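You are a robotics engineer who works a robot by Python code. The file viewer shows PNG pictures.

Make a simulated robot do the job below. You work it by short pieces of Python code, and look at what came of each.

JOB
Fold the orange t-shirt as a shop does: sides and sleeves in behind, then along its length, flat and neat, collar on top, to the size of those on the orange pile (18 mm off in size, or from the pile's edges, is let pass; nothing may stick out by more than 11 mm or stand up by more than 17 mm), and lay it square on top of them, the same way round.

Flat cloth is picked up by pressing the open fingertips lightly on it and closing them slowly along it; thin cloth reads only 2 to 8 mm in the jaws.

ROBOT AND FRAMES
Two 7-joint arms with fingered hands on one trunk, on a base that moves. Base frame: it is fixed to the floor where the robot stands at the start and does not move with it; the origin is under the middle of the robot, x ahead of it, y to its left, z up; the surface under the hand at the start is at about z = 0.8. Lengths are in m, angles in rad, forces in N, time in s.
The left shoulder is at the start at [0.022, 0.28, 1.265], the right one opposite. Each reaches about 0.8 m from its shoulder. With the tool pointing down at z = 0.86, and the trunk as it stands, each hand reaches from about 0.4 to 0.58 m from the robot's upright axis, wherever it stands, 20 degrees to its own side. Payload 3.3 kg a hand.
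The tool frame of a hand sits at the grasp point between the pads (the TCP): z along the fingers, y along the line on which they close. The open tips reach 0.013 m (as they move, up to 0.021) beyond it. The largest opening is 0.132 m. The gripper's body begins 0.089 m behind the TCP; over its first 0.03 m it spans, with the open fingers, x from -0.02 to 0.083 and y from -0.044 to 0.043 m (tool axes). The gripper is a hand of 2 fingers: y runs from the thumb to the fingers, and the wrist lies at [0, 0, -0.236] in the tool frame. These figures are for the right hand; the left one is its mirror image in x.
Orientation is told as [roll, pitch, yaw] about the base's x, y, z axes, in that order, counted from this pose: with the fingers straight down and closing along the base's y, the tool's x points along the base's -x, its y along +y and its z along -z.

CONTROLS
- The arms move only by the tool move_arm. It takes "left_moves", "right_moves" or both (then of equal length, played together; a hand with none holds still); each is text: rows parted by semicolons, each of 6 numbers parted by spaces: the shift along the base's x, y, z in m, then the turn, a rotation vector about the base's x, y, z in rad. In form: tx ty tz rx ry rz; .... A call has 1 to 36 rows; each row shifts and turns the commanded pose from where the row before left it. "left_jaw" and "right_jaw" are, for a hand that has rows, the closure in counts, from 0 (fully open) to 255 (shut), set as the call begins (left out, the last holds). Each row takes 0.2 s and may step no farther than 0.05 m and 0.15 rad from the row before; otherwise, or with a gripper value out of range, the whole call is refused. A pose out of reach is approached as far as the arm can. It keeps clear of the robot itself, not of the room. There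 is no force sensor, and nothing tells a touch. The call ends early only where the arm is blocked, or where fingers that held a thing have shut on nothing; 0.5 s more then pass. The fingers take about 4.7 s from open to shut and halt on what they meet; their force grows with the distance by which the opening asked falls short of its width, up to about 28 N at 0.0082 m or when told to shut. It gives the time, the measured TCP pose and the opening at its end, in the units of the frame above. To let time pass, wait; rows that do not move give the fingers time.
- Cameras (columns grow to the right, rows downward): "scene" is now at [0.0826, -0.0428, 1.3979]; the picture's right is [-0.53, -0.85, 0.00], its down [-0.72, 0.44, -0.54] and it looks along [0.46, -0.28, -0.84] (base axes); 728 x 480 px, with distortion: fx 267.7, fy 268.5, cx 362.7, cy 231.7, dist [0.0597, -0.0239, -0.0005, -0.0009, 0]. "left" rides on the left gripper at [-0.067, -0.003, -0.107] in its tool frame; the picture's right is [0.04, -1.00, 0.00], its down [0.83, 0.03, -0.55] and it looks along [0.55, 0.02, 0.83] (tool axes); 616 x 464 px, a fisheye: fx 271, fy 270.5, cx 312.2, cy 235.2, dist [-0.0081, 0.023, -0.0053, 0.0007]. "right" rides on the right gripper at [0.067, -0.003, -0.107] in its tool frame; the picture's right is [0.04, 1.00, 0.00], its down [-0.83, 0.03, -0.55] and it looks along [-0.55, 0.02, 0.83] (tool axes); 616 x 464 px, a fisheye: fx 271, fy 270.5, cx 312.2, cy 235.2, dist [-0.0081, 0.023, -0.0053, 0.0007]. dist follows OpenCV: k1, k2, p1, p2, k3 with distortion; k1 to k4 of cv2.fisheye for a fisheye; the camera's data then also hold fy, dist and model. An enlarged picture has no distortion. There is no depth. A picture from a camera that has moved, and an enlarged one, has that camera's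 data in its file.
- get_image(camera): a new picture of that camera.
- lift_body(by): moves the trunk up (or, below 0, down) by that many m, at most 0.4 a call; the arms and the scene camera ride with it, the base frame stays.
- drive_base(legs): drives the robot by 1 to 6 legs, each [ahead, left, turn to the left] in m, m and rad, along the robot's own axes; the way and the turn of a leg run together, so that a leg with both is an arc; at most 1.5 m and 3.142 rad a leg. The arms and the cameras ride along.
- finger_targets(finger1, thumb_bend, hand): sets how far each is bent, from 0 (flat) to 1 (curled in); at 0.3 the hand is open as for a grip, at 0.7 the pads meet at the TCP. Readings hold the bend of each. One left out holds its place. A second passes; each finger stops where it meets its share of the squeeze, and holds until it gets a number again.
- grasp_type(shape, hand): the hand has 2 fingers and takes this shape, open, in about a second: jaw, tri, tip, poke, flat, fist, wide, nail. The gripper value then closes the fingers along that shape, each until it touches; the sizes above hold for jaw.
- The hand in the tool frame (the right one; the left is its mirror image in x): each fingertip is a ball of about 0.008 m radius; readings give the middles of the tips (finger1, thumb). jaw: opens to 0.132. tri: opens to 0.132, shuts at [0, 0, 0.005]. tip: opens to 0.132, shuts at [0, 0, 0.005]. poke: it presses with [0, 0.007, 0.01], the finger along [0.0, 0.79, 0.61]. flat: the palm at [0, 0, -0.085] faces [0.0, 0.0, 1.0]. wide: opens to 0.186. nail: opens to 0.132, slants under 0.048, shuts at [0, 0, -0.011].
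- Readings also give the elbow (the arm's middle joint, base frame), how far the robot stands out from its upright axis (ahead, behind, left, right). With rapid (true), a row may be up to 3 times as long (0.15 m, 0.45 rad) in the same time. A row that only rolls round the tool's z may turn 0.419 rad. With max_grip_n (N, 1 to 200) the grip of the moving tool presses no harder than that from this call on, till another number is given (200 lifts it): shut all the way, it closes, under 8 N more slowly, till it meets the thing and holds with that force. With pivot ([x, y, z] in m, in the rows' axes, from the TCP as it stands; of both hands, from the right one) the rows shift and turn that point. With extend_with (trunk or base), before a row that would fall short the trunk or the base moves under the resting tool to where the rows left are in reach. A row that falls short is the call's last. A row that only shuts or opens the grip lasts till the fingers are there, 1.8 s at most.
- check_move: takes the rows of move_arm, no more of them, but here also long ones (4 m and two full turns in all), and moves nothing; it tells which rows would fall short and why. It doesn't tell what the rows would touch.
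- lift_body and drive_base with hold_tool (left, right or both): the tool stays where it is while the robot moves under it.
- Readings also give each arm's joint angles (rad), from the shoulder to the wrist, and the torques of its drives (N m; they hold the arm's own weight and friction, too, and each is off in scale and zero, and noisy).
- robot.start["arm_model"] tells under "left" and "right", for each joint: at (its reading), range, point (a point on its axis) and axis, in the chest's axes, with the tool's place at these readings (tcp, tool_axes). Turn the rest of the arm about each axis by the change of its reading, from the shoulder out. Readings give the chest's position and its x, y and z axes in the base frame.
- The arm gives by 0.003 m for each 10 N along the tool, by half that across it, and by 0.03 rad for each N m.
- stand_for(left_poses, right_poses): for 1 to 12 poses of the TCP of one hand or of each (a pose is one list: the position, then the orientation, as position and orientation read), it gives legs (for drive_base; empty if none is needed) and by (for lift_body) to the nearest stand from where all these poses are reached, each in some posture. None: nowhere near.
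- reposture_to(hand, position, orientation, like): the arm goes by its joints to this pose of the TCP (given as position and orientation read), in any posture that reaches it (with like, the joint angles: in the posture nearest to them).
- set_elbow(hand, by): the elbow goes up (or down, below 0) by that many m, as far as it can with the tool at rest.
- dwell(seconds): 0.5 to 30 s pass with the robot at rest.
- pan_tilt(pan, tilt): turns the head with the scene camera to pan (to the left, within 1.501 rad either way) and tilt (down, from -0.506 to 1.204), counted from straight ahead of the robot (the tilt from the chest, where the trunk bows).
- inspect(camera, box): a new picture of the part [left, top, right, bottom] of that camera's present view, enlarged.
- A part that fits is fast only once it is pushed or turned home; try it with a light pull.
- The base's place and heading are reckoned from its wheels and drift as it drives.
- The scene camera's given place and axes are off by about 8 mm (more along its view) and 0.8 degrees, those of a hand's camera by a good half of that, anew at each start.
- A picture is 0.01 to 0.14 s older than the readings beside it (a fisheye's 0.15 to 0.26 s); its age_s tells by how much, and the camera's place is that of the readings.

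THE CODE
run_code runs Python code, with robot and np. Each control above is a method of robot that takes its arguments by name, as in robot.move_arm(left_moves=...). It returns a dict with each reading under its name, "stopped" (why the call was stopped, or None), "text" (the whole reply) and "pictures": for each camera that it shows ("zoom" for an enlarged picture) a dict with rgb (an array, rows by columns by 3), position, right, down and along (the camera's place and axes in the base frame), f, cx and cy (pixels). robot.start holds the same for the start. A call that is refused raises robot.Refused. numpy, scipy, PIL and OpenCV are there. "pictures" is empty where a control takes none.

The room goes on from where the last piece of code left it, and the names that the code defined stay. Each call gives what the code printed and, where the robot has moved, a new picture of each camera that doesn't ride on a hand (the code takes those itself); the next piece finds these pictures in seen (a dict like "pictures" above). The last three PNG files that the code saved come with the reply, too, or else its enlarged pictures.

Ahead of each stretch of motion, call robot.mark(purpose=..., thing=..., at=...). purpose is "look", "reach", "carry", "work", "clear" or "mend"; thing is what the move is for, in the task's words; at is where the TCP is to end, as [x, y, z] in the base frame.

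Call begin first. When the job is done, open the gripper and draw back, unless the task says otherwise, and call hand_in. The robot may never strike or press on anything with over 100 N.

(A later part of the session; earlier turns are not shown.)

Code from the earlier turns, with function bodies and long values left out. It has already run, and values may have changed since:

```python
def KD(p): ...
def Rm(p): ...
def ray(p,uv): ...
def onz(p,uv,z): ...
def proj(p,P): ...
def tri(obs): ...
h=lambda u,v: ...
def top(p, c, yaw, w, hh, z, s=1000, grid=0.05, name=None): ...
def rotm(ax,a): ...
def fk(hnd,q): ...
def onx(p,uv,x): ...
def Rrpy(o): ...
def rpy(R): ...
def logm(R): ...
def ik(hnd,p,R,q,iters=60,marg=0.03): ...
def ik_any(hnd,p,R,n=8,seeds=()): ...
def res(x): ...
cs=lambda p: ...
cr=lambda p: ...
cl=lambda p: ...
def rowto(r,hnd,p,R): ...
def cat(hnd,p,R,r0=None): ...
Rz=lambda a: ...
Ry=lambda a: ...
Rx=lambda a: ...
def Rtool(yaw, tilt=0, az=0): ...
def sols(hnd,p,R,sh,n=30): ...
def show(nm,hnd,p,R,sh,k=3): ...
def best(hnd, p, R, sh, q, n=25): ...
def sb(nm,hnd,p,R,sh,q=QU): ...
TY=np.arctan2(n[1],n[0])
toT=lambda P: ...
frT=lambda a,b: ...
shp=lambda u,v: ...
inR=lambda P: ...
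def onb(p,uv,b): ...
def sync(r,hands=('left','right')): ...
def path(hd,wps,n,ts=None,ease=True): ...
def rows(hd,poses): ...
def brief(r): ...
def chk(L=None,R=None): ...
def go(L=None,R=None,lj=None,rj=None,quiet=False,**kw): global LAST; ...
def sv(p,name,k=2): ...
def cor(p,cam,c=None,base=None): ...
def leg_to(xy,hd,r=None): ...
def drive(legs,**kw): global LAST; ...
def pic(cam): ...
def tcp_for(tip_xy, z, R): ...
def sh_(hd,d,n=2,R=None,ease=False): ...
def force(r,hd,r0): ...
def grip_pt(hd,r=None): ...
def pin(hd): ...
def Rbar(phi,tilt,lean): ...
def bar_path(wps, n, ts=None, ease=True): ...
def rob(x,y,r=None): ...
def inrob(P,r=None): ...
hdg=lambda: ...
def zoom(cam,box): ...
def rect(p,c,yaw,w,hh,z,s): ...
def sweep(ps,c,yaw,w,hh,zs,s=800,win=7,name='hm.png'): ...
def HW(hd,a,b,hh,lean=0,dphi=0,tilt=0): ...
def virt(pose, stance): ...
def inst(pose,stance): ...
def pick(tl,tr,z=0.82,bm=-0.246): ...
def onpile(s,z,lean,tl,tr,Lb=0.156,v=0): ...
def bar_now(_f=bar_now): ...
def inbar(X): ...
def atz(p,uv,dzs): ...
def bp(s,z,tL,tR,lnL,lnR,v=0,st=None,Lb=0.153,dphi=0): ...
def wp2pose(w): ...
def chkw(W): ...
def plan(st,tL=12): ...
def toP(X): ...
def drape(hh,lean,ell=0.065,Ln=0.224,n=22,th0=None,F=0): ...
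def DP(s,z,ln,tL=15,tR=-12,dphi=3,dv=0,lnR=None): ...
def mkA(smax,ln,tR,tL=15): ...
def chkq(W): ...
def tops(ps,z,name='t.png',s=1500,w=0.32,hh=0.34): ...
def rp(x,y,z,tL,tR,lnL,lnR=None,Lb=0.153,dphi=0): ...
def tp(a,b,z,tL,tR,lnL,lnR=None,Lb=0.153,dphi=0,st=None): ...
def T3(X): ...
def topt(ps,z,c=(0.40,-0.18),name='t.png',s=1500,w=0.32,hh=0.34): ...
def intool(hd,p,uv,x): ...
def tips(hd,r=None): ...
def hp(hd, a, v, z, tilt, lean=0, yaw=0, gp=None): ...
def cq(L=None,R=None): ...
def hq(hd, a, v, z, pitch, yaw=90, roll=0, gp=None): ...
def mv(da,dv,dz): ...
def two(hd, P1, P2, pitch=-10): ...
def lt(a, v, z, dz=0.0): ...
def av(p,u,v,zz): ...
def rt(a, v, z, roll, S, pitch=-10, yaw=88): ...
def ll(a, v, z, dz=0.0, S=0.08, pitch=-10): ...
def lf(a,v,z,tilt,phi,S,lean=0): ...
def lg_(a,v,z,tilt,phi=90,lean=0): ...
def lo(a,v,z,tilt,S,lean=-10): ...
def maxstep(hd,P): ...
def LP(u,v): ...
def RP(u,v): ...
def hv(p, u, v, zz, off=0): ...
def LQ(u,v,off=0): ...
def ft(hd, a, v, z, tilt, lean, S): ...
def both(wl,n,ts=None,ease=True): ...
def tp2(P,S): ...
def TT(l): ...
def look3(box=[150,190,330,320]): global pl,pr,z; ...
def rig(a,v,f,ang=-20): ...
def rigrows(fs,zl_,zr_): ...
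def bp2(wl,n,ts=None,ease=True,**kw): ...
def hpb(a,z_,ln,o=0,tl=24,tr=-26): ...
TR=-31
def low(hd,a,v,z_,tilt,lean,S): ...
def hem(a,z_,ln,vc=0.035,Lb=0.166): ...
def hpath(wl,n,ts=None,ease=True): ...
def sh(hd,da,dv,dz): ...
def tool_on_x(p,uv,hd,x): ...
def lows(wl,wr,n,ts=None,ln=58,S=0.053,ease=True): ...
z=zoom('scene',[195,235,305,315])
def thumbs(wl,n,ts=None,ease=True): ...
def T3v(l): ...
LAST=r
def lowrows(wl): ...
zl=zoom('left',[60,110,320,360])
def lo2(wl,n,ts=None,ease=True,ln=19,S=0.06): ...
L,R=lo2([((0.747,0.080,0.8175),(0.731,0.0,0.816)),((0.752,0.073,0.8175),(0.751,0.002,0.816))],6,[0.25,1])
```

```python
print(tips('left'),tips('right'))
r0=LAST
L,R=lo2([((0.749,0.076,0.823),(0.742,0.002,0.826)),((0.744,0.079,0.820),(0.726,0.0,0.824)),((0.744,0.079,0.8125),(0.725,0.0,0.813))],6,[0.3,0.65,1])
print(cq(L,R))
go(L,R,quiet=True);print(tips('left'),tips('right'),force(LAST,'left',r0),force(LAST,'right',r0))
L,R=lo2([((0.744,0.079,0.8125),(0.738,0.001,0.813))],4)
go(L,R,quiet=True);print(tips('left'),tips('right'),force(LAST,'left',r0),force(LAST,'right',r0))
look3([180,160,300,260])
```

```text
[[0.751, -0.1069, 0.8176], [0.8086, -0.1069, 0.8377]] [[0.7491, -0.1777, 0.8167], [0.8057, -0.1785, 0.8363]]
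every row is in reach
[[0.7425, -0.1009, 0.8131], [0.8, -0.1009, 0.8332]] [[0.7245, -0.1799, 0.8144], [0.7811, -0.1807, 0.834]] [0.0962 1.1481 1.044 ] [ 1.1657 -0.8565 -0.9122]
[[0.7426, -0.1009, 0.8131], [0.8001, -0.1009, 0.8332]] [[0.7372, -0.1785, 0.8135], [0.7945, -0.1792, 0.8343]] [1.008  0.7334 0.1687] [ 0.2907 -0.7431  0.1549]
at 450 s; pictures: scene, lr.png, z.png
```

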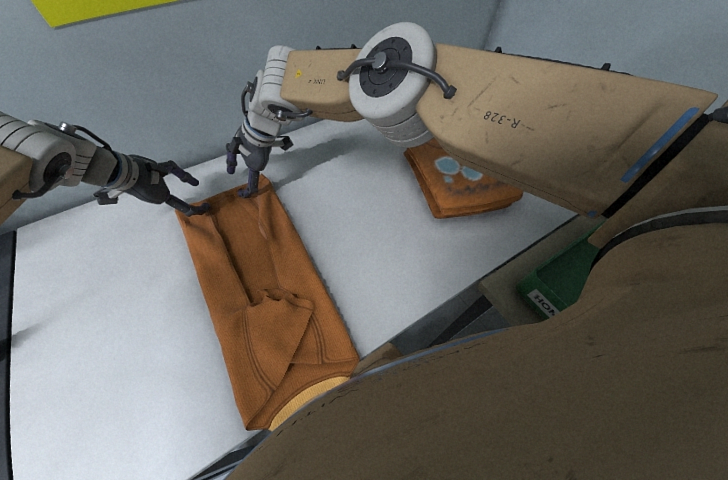

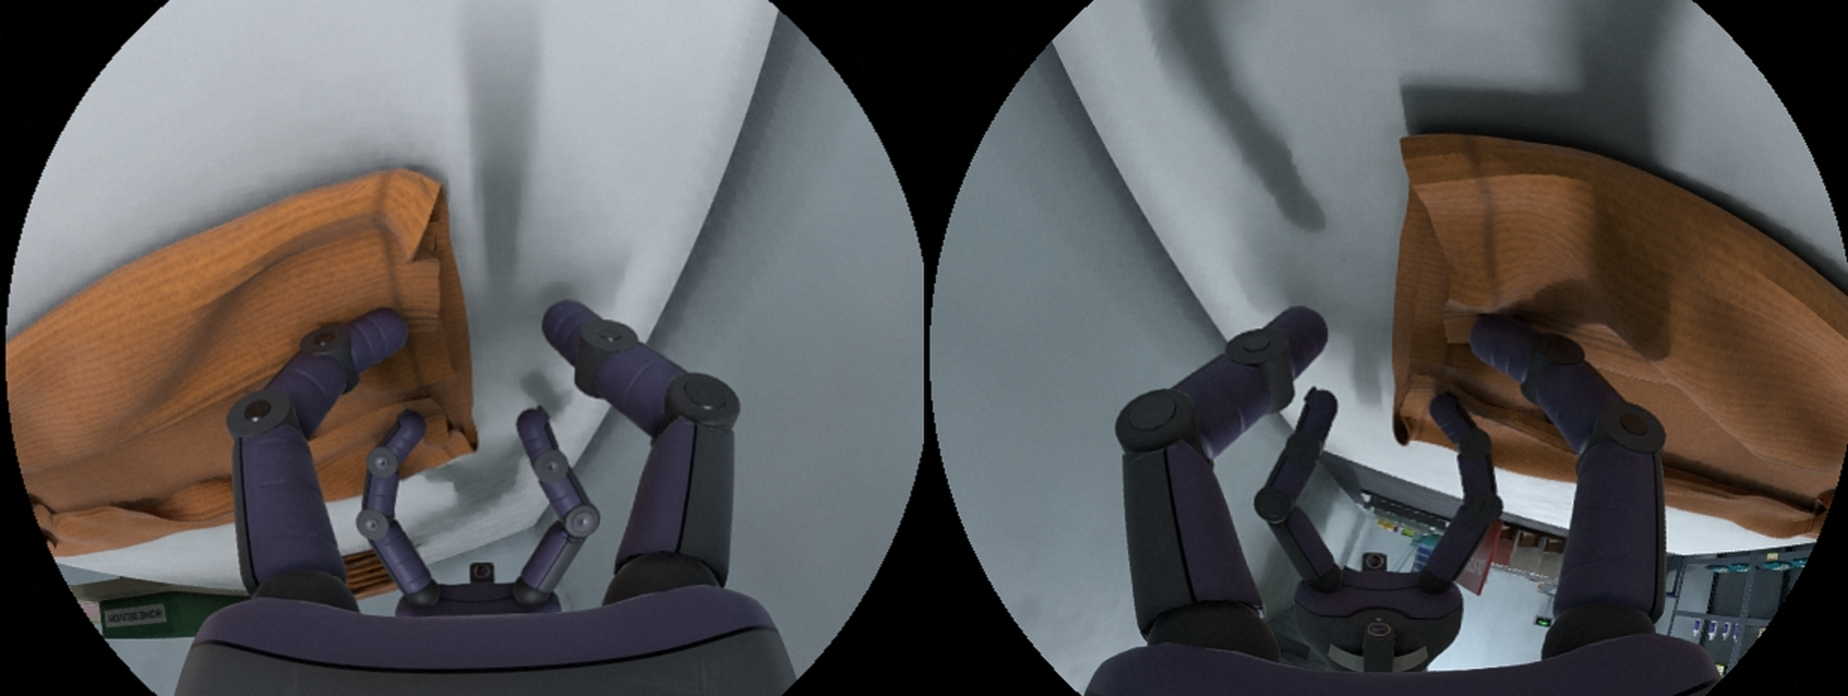

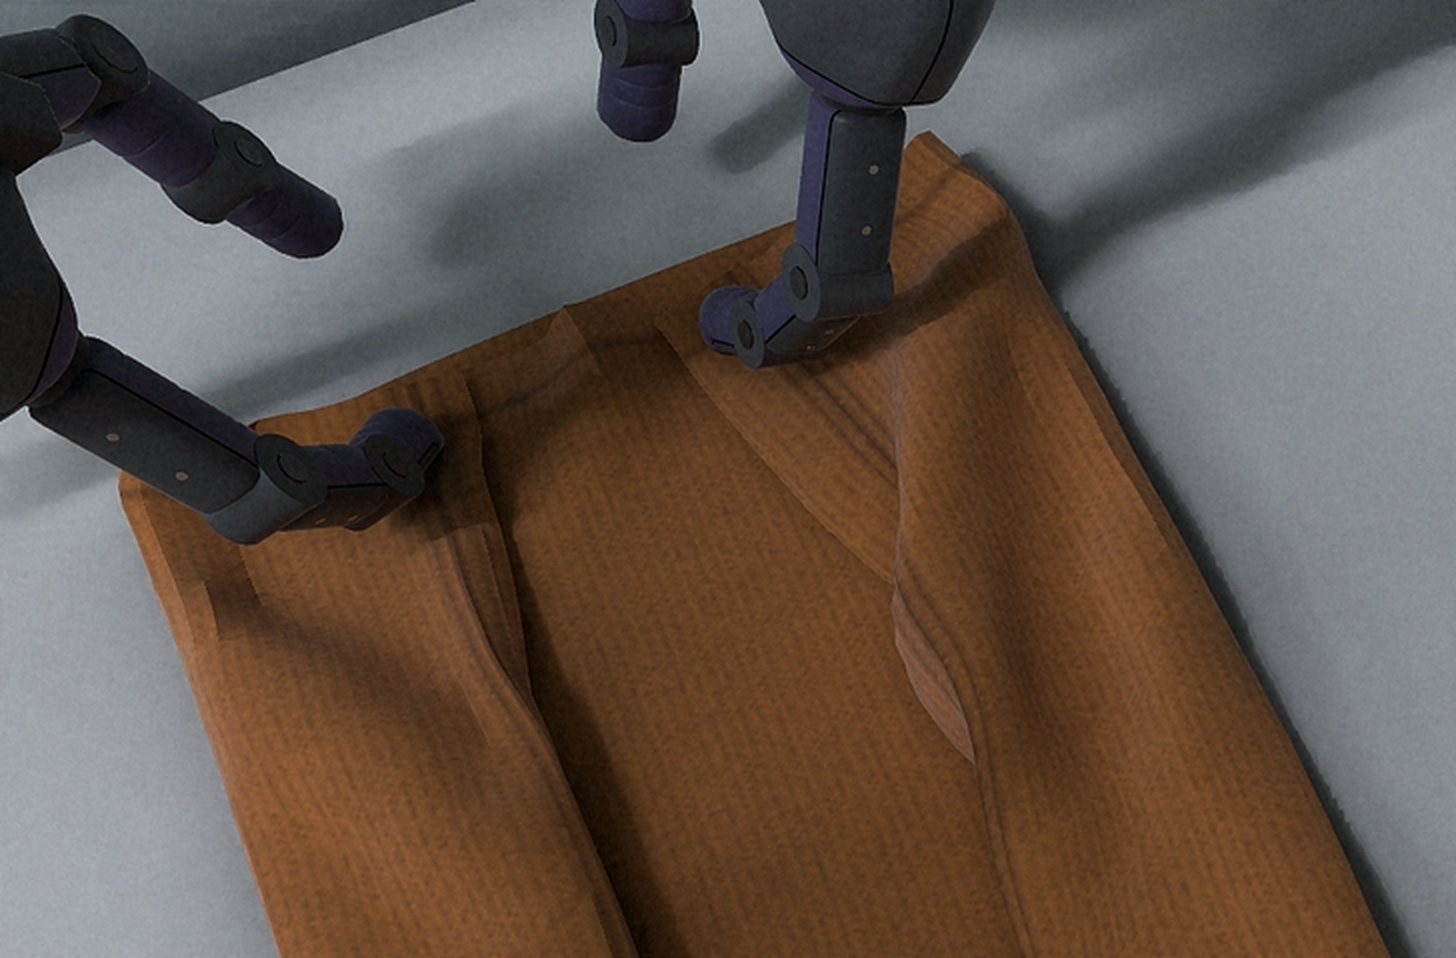

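```python
L,R=lo2([((0.746,0.075,0.8128),(0.7505,0.002,0.813))],4)
print(cq(L,R))
go(L,R,quiet=True);print(tips('left'),tips('right'))
look3([180,160,300,260])
z1=zoom('scene',[100,140,380,450]);top(z1,frT(0.53,-0.145),TY,0.32,0.54,0.812,s=2400,grid=0.05,name='t.png')
```

```text
every row is in reach
[[0.7446, -0.1052, 0.813], [0.8021, -0.1052, 0.8331]] [[0.7477, -0.1782, 0.8138], [0.8046, -0.1787, 0.8341]]
at 452 s; pictures: scene, lr.png, z.png, t.png
```

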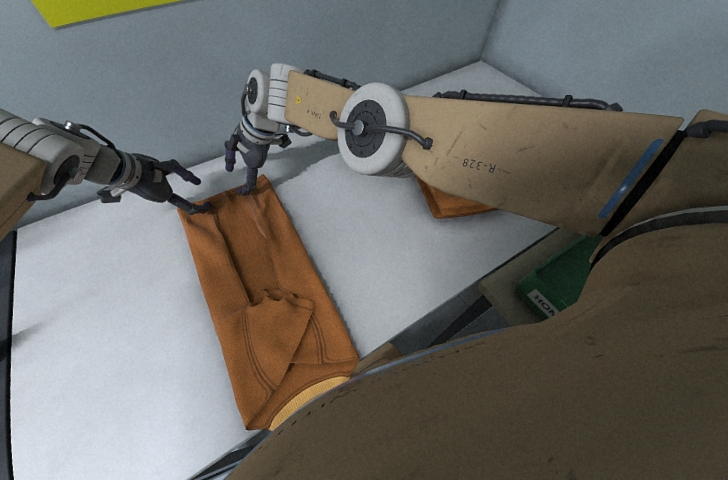

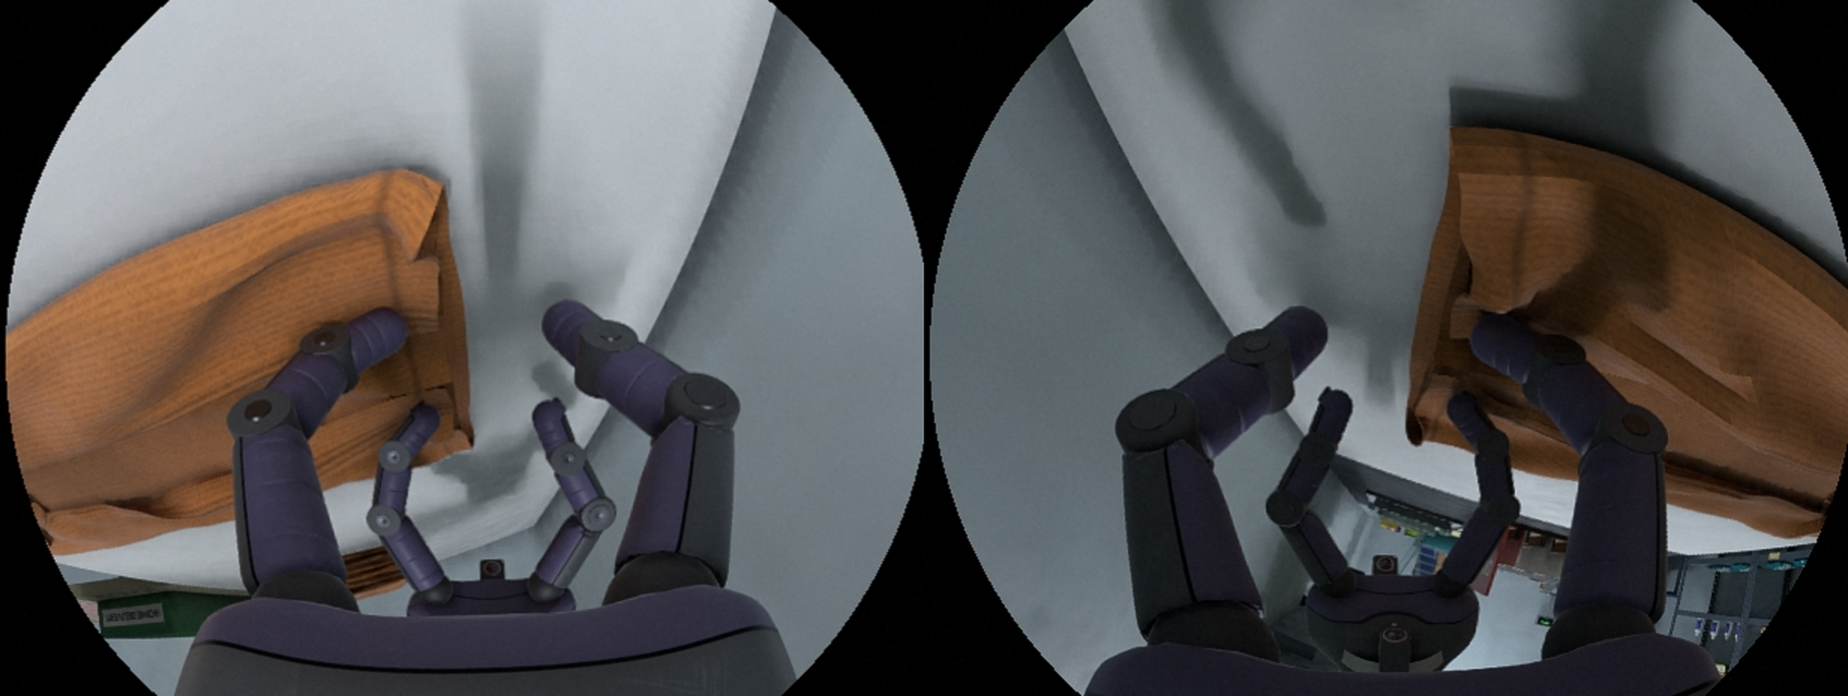

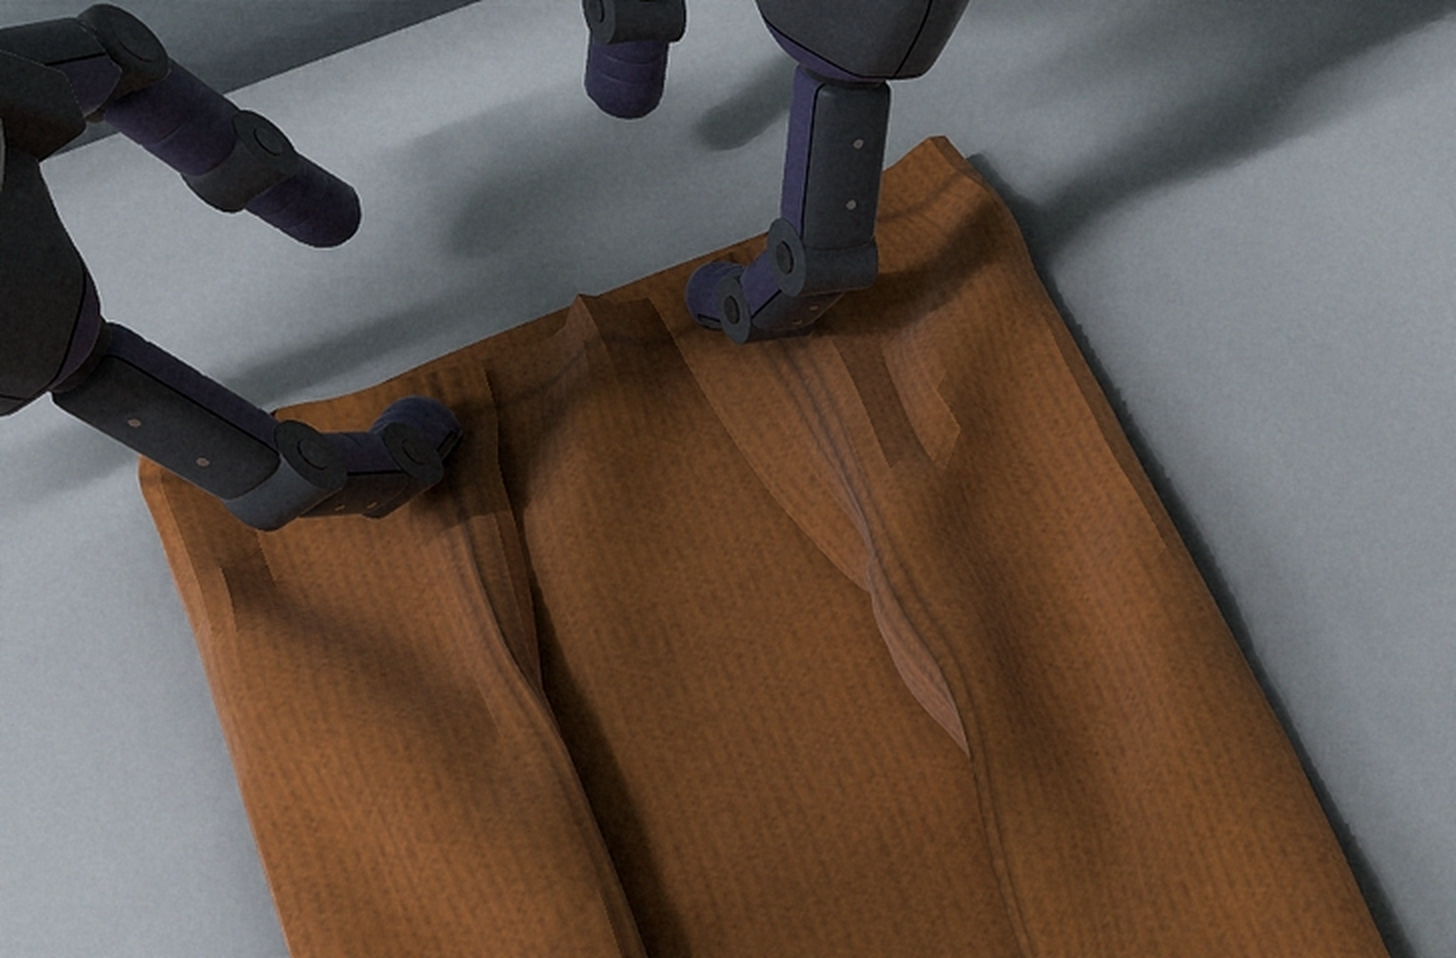

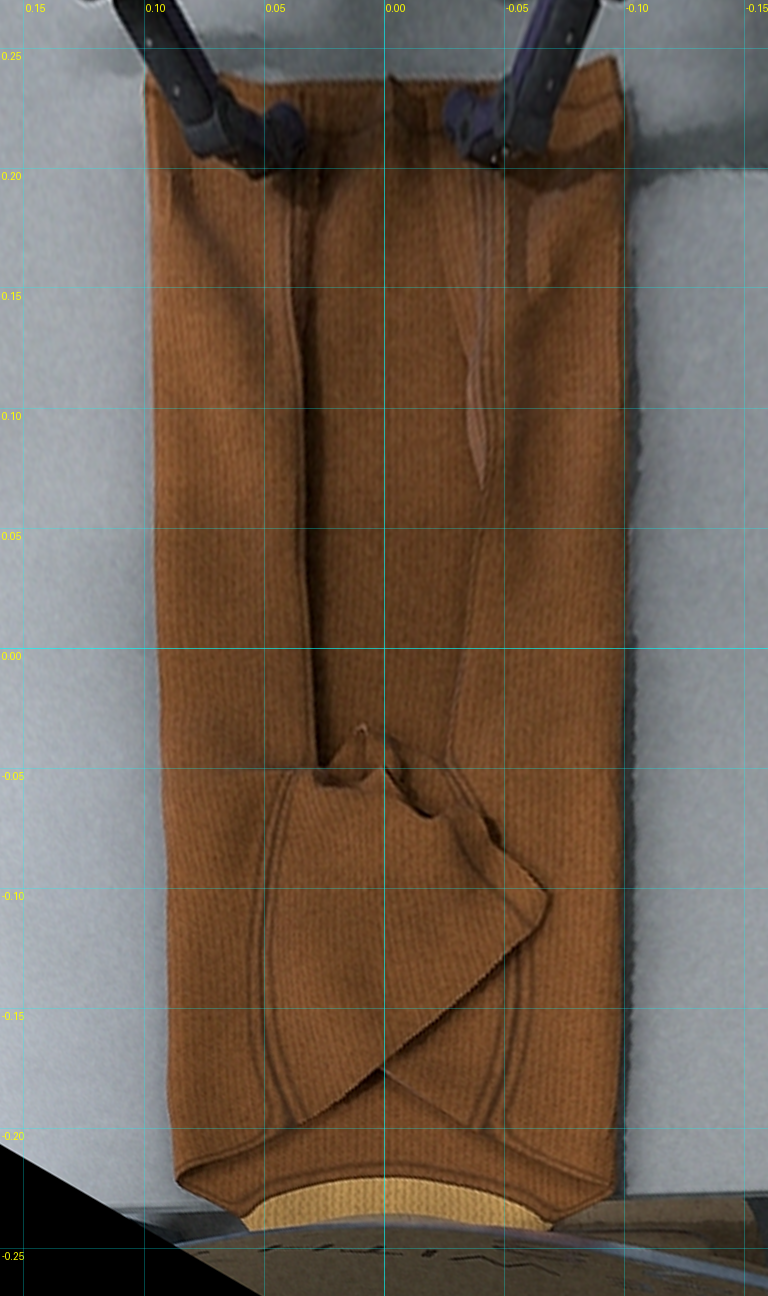

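```python
L,R=lo2([((0.744,0.076,0.832),(0.748,0.001,0.832)),((0.69,0.082,0.85),(0.69,-0.012,0.85)),((0.625,0.087,0.838),(0.625,-0.02,0.838)),((0.62,0.086,0.8165),(0.62,-0.019,0.8165))],11,[0.2,0.45,0.75,1],ln=21)
print(cq(L,R))
robot.mark(purpose='mend',thing='side flaps of the orange t-shirt',at=[float(x) for x in R[-1][0]])
go(L,R,quiet=True);print(tips('left'),tips('right'))
L,R=lo2([((0.62,0.075,0.8165),(0.62,-0.006,0.8165))],4,ln=21)
print(cq(L,R))
go(L,R,quiet=True);print(tips('left'),tips('right'))
look3([170,170,320,300])
z1=zoom('scene',[100,140,380,450]);top(z1,frT(0.53,-0.145),TY,0.32,0.54,0.812,s=2400,grid=0.05,name='t.png')
```

```text
every row is in reach
[[0.6189, -0.0941, 0.817], [0.6757, -0.0941, 0.839]] [[0.617, -0.1995, 0.8173], [0.6732, -0.2, 0.8397]]
every row is in reach
[[0.6183, -0.105, 0.8166], [0.6751, -0.105, 0.8386]] [[0.6166, -0.1868, 0.8173], [0.6729, -0.1873, 0.8397]]
at 456 s; pictures: scene, lr.png, z.png, t.png
```

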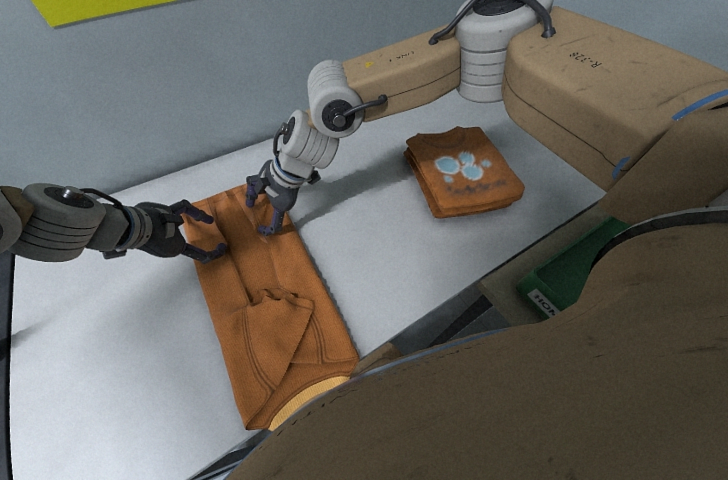

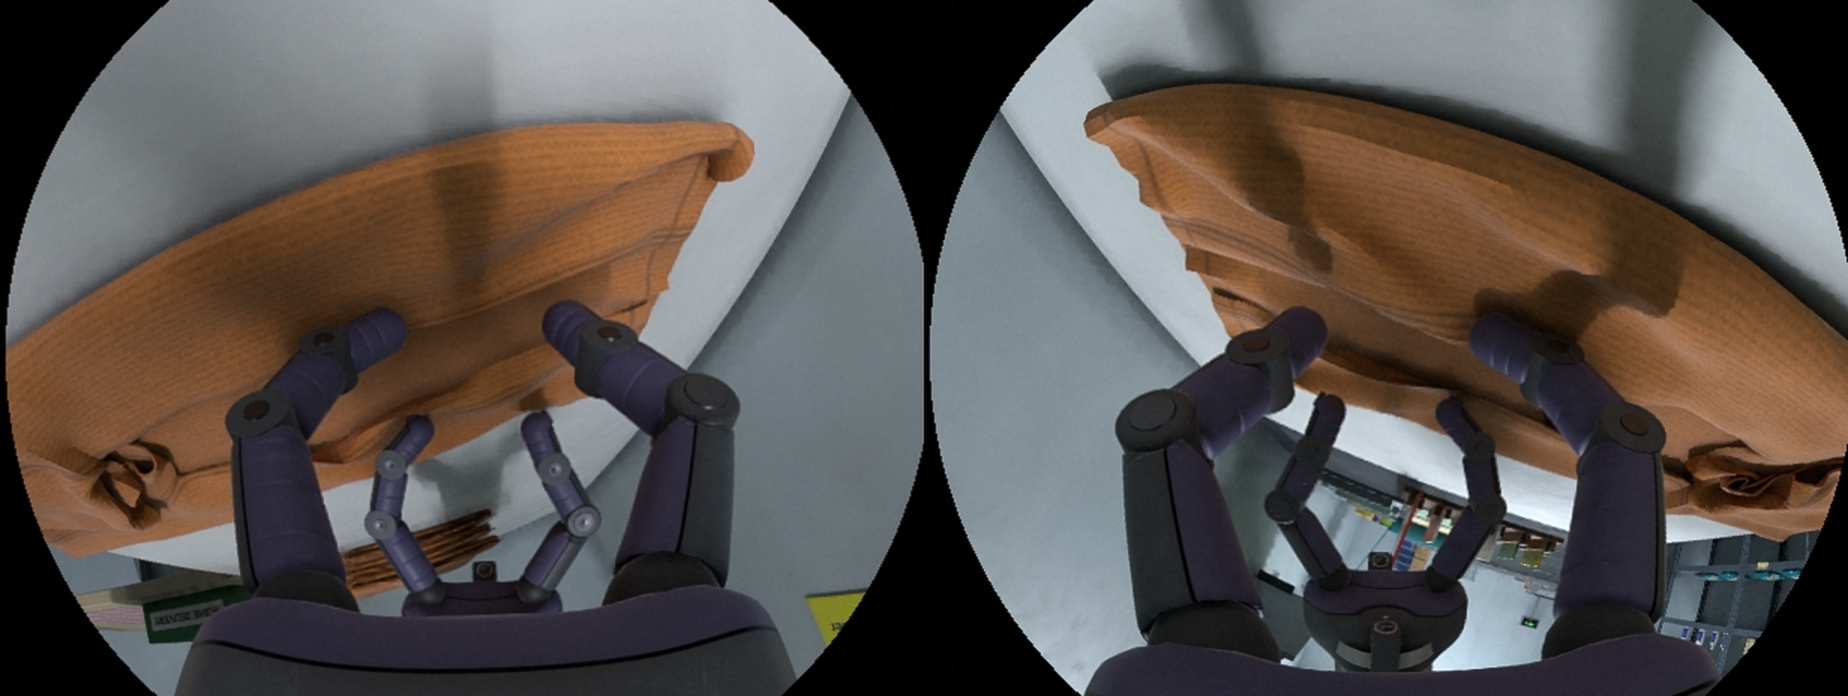

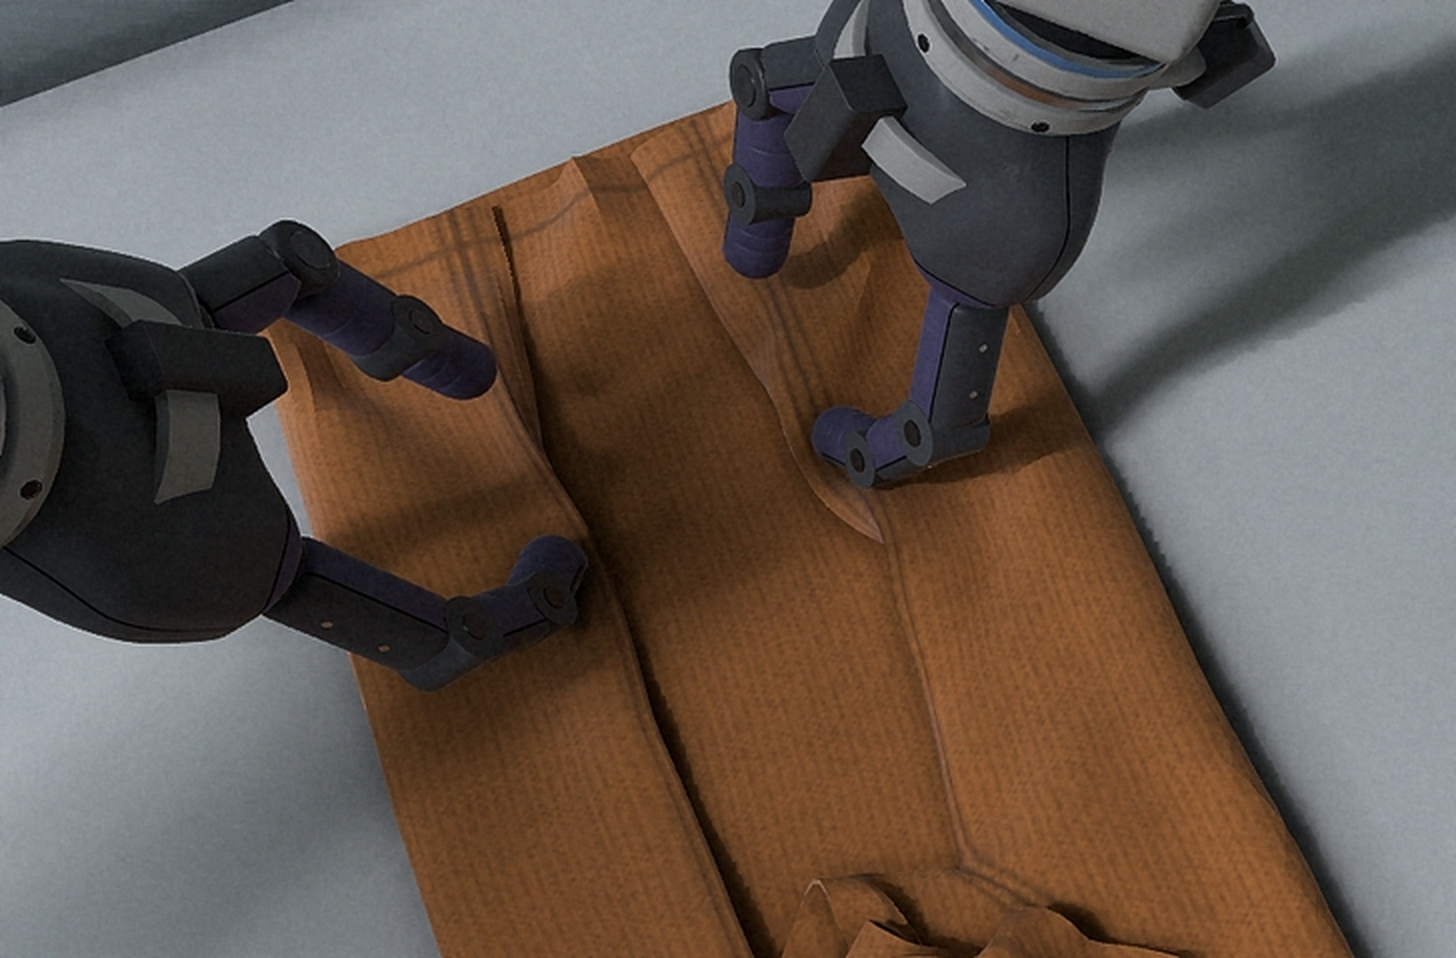

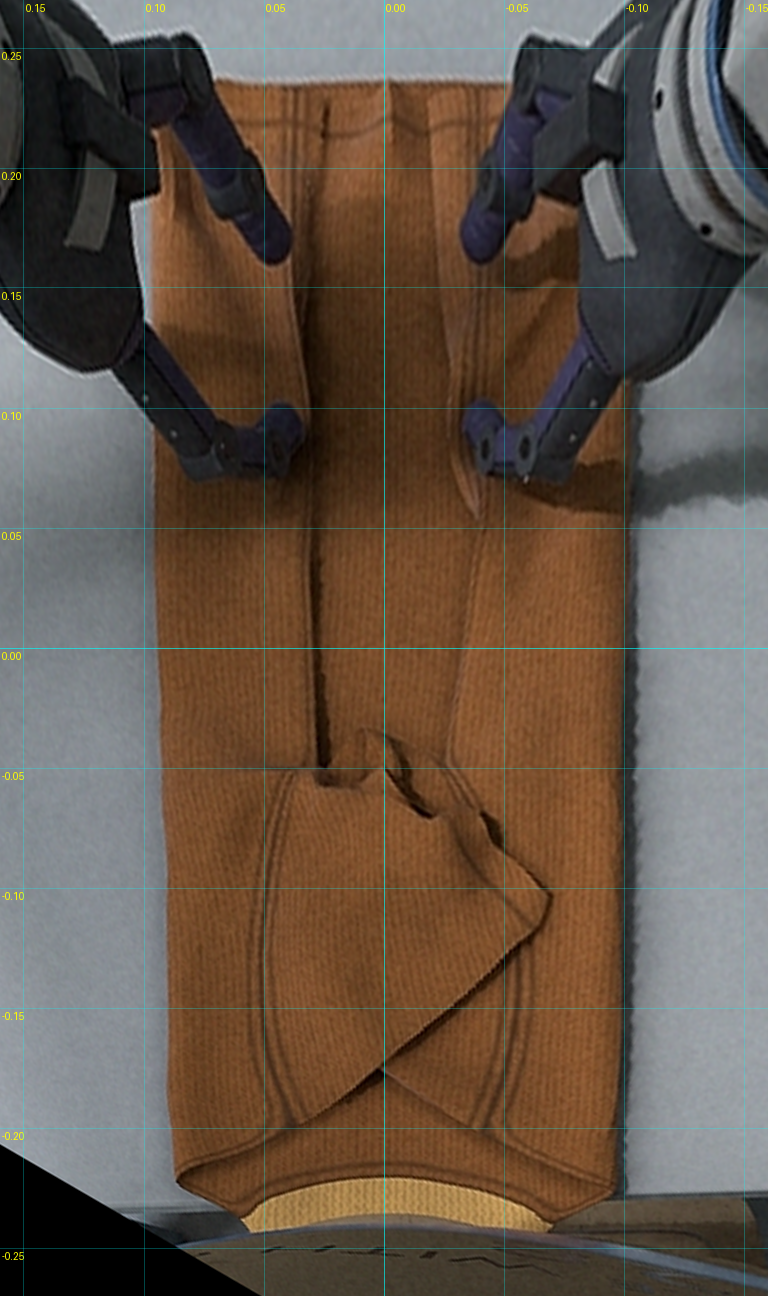

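```python
L,R=lo2([((0.62,0.075,0.8145),(0.62,-0.006,0.8142)),((0.62,0.066,0.8145),(0.62,0.003,0.8142))],5,[0.3,1],ln=21)
print(cq(L,R))
go(L,R,quiet=True);print(tips('left'),tips('right'))
look3([170,170,320,300])
z1=zoom('scene',[100,140,380,450]);top(z1,frT(0.53,-0.145),TY,0.32,0.54,0.812,s=2400,grid=0.05,name='t.png')
```

```text
every row is in reach
[[0.6193, -0.1137, 0.8148], [0.676, -0.1137, 0.8368]] [[0.6172, -0.178, 0.8151], [0.6734, -0.1786, 0.8375]]
at 458 s; pictures: scene, lr.png, z.png, t.png
```

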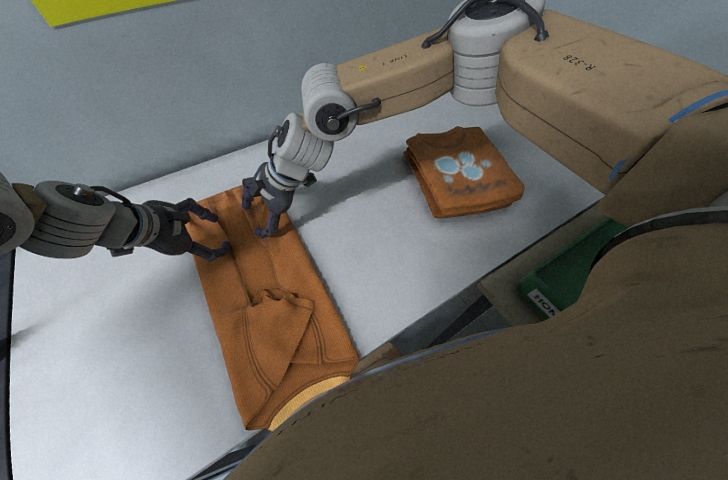

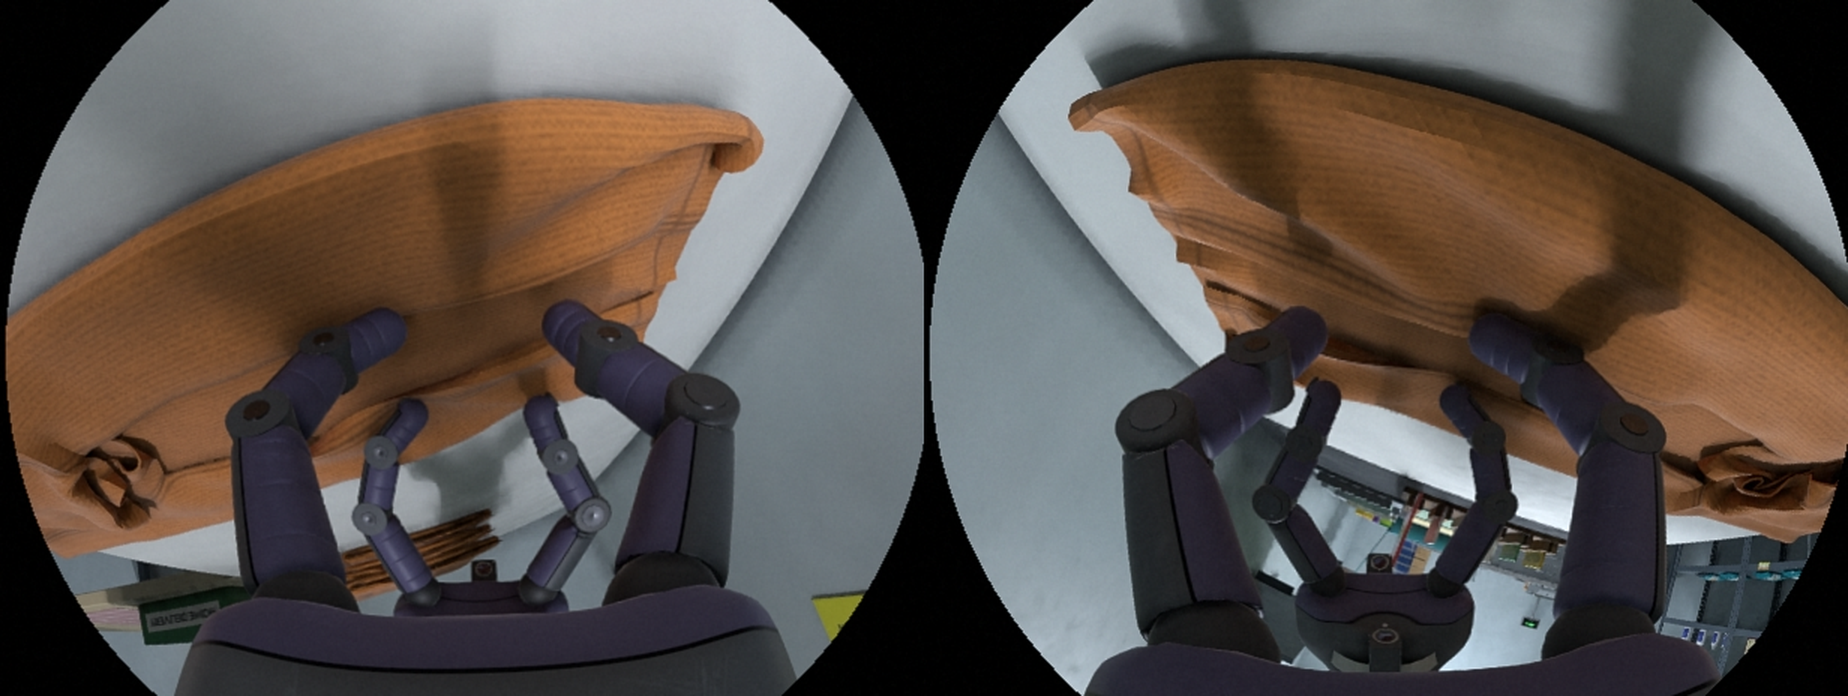

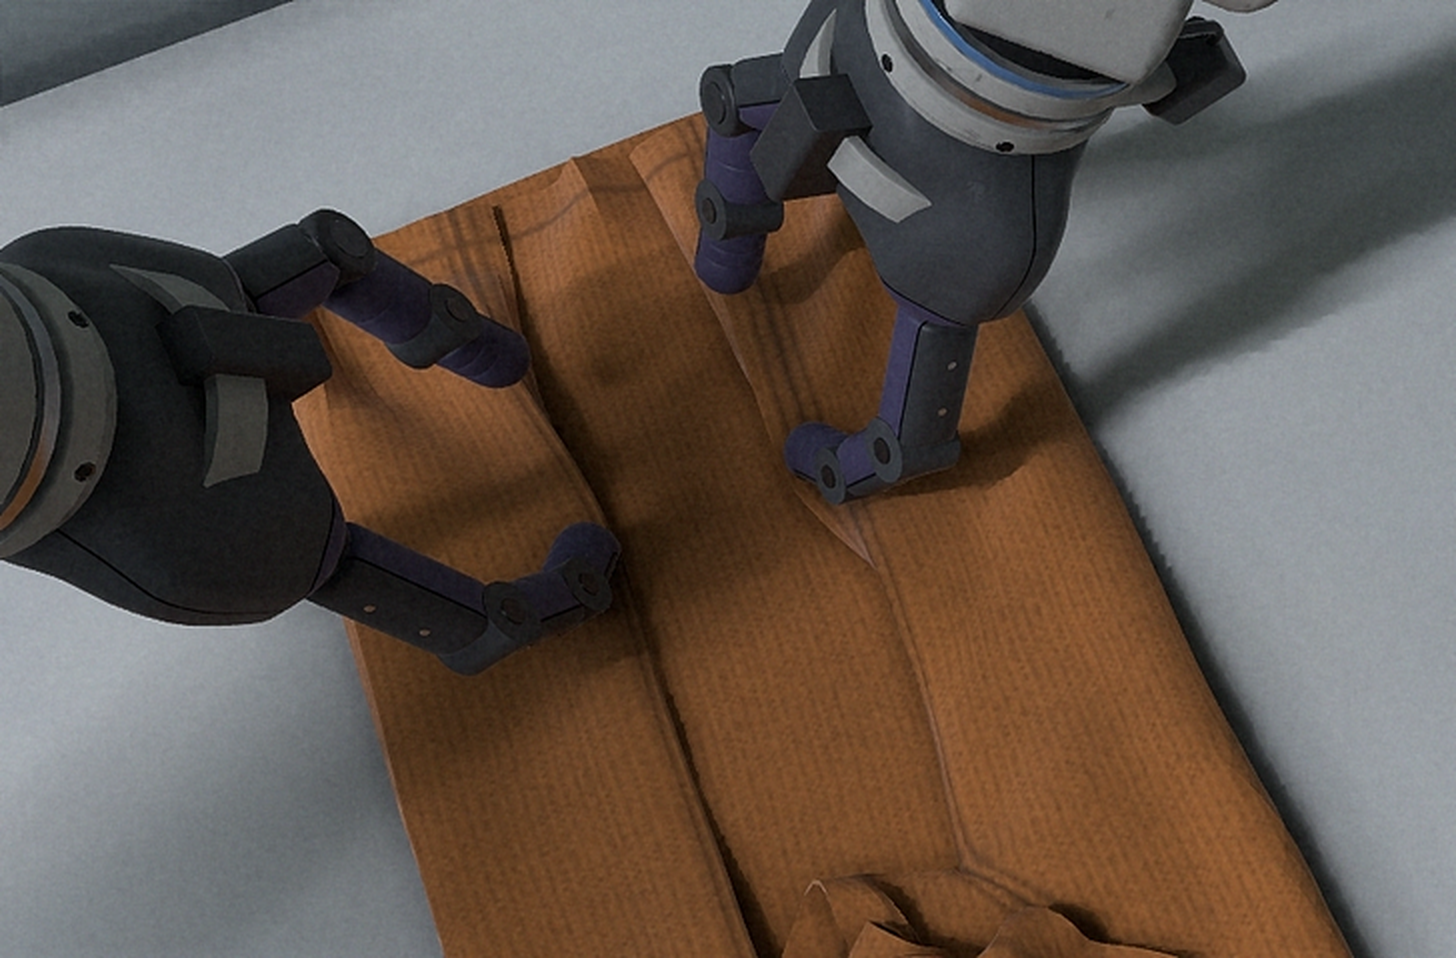

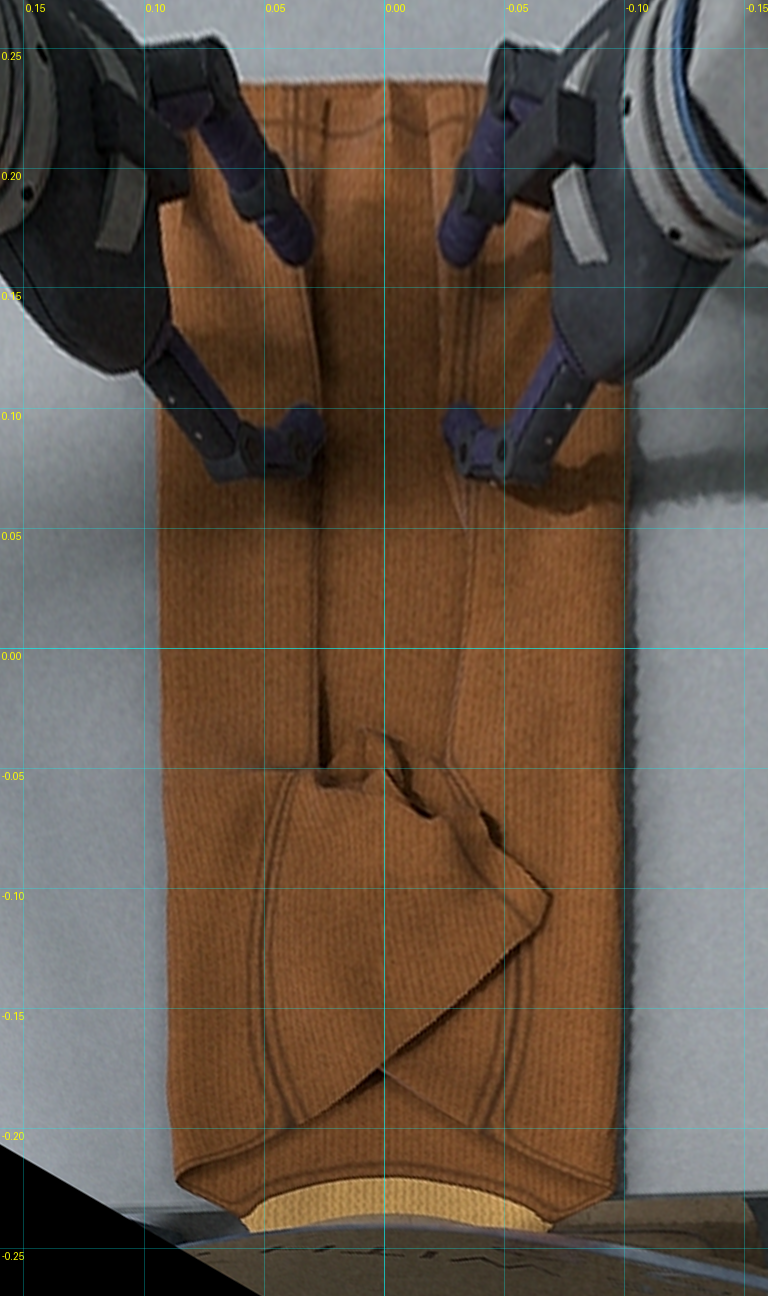

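```python
L,R=lo2([((0.617,0.067,0.832),(0.617,0.002,0.832)),((0.56,0.086,0.834),(0.56,-0.021,0.834)),((0.556,0.086,0.8142),(0.556,-0.021,0.8137))],8,[0.3,0.7,1],ln=21)
print(cq(L,R))
robot.mark(purpose='mend',thing='side flaps of the orange t-shirt',at=[float(x) for x in R[-1][0]])
go(L,R,quiet=True);print(tips('left'),tips('right'))
L,R=lo2([((0.556,0.072,0.8142),(0.556,-0.003,0.8137))],5,ln=21)
print(cq(L,R))
go(L,R,quiet=True);print(tips('left'),tips('right'))
look3([170,190,320,320])
z1=zoom('scene',[100,140,380,450]);top(z1,frT(0.53,-0.145),TY,0.32,0.54,0.812,s=2400,grid=0.05,name='t.png')
```

```text
every row is in reach
[[0.5544, -0.0941, 0.8145], [0.6112, -0.0941, 0.8365]] [[0.5533, -0.2019, 0.8158], [0.6087, -0.2026, 0.8367]]
every row is in reach
[[0.5545, -0.1075, 0.8143], [0.6113, -0.1075, 0.8363]] [[0.5524, -0.1838, 0.8149], [0.6087, -0.1844, 0.8367]]
at 461 s; pictures: scene, lr.png, z.png, t.png
```

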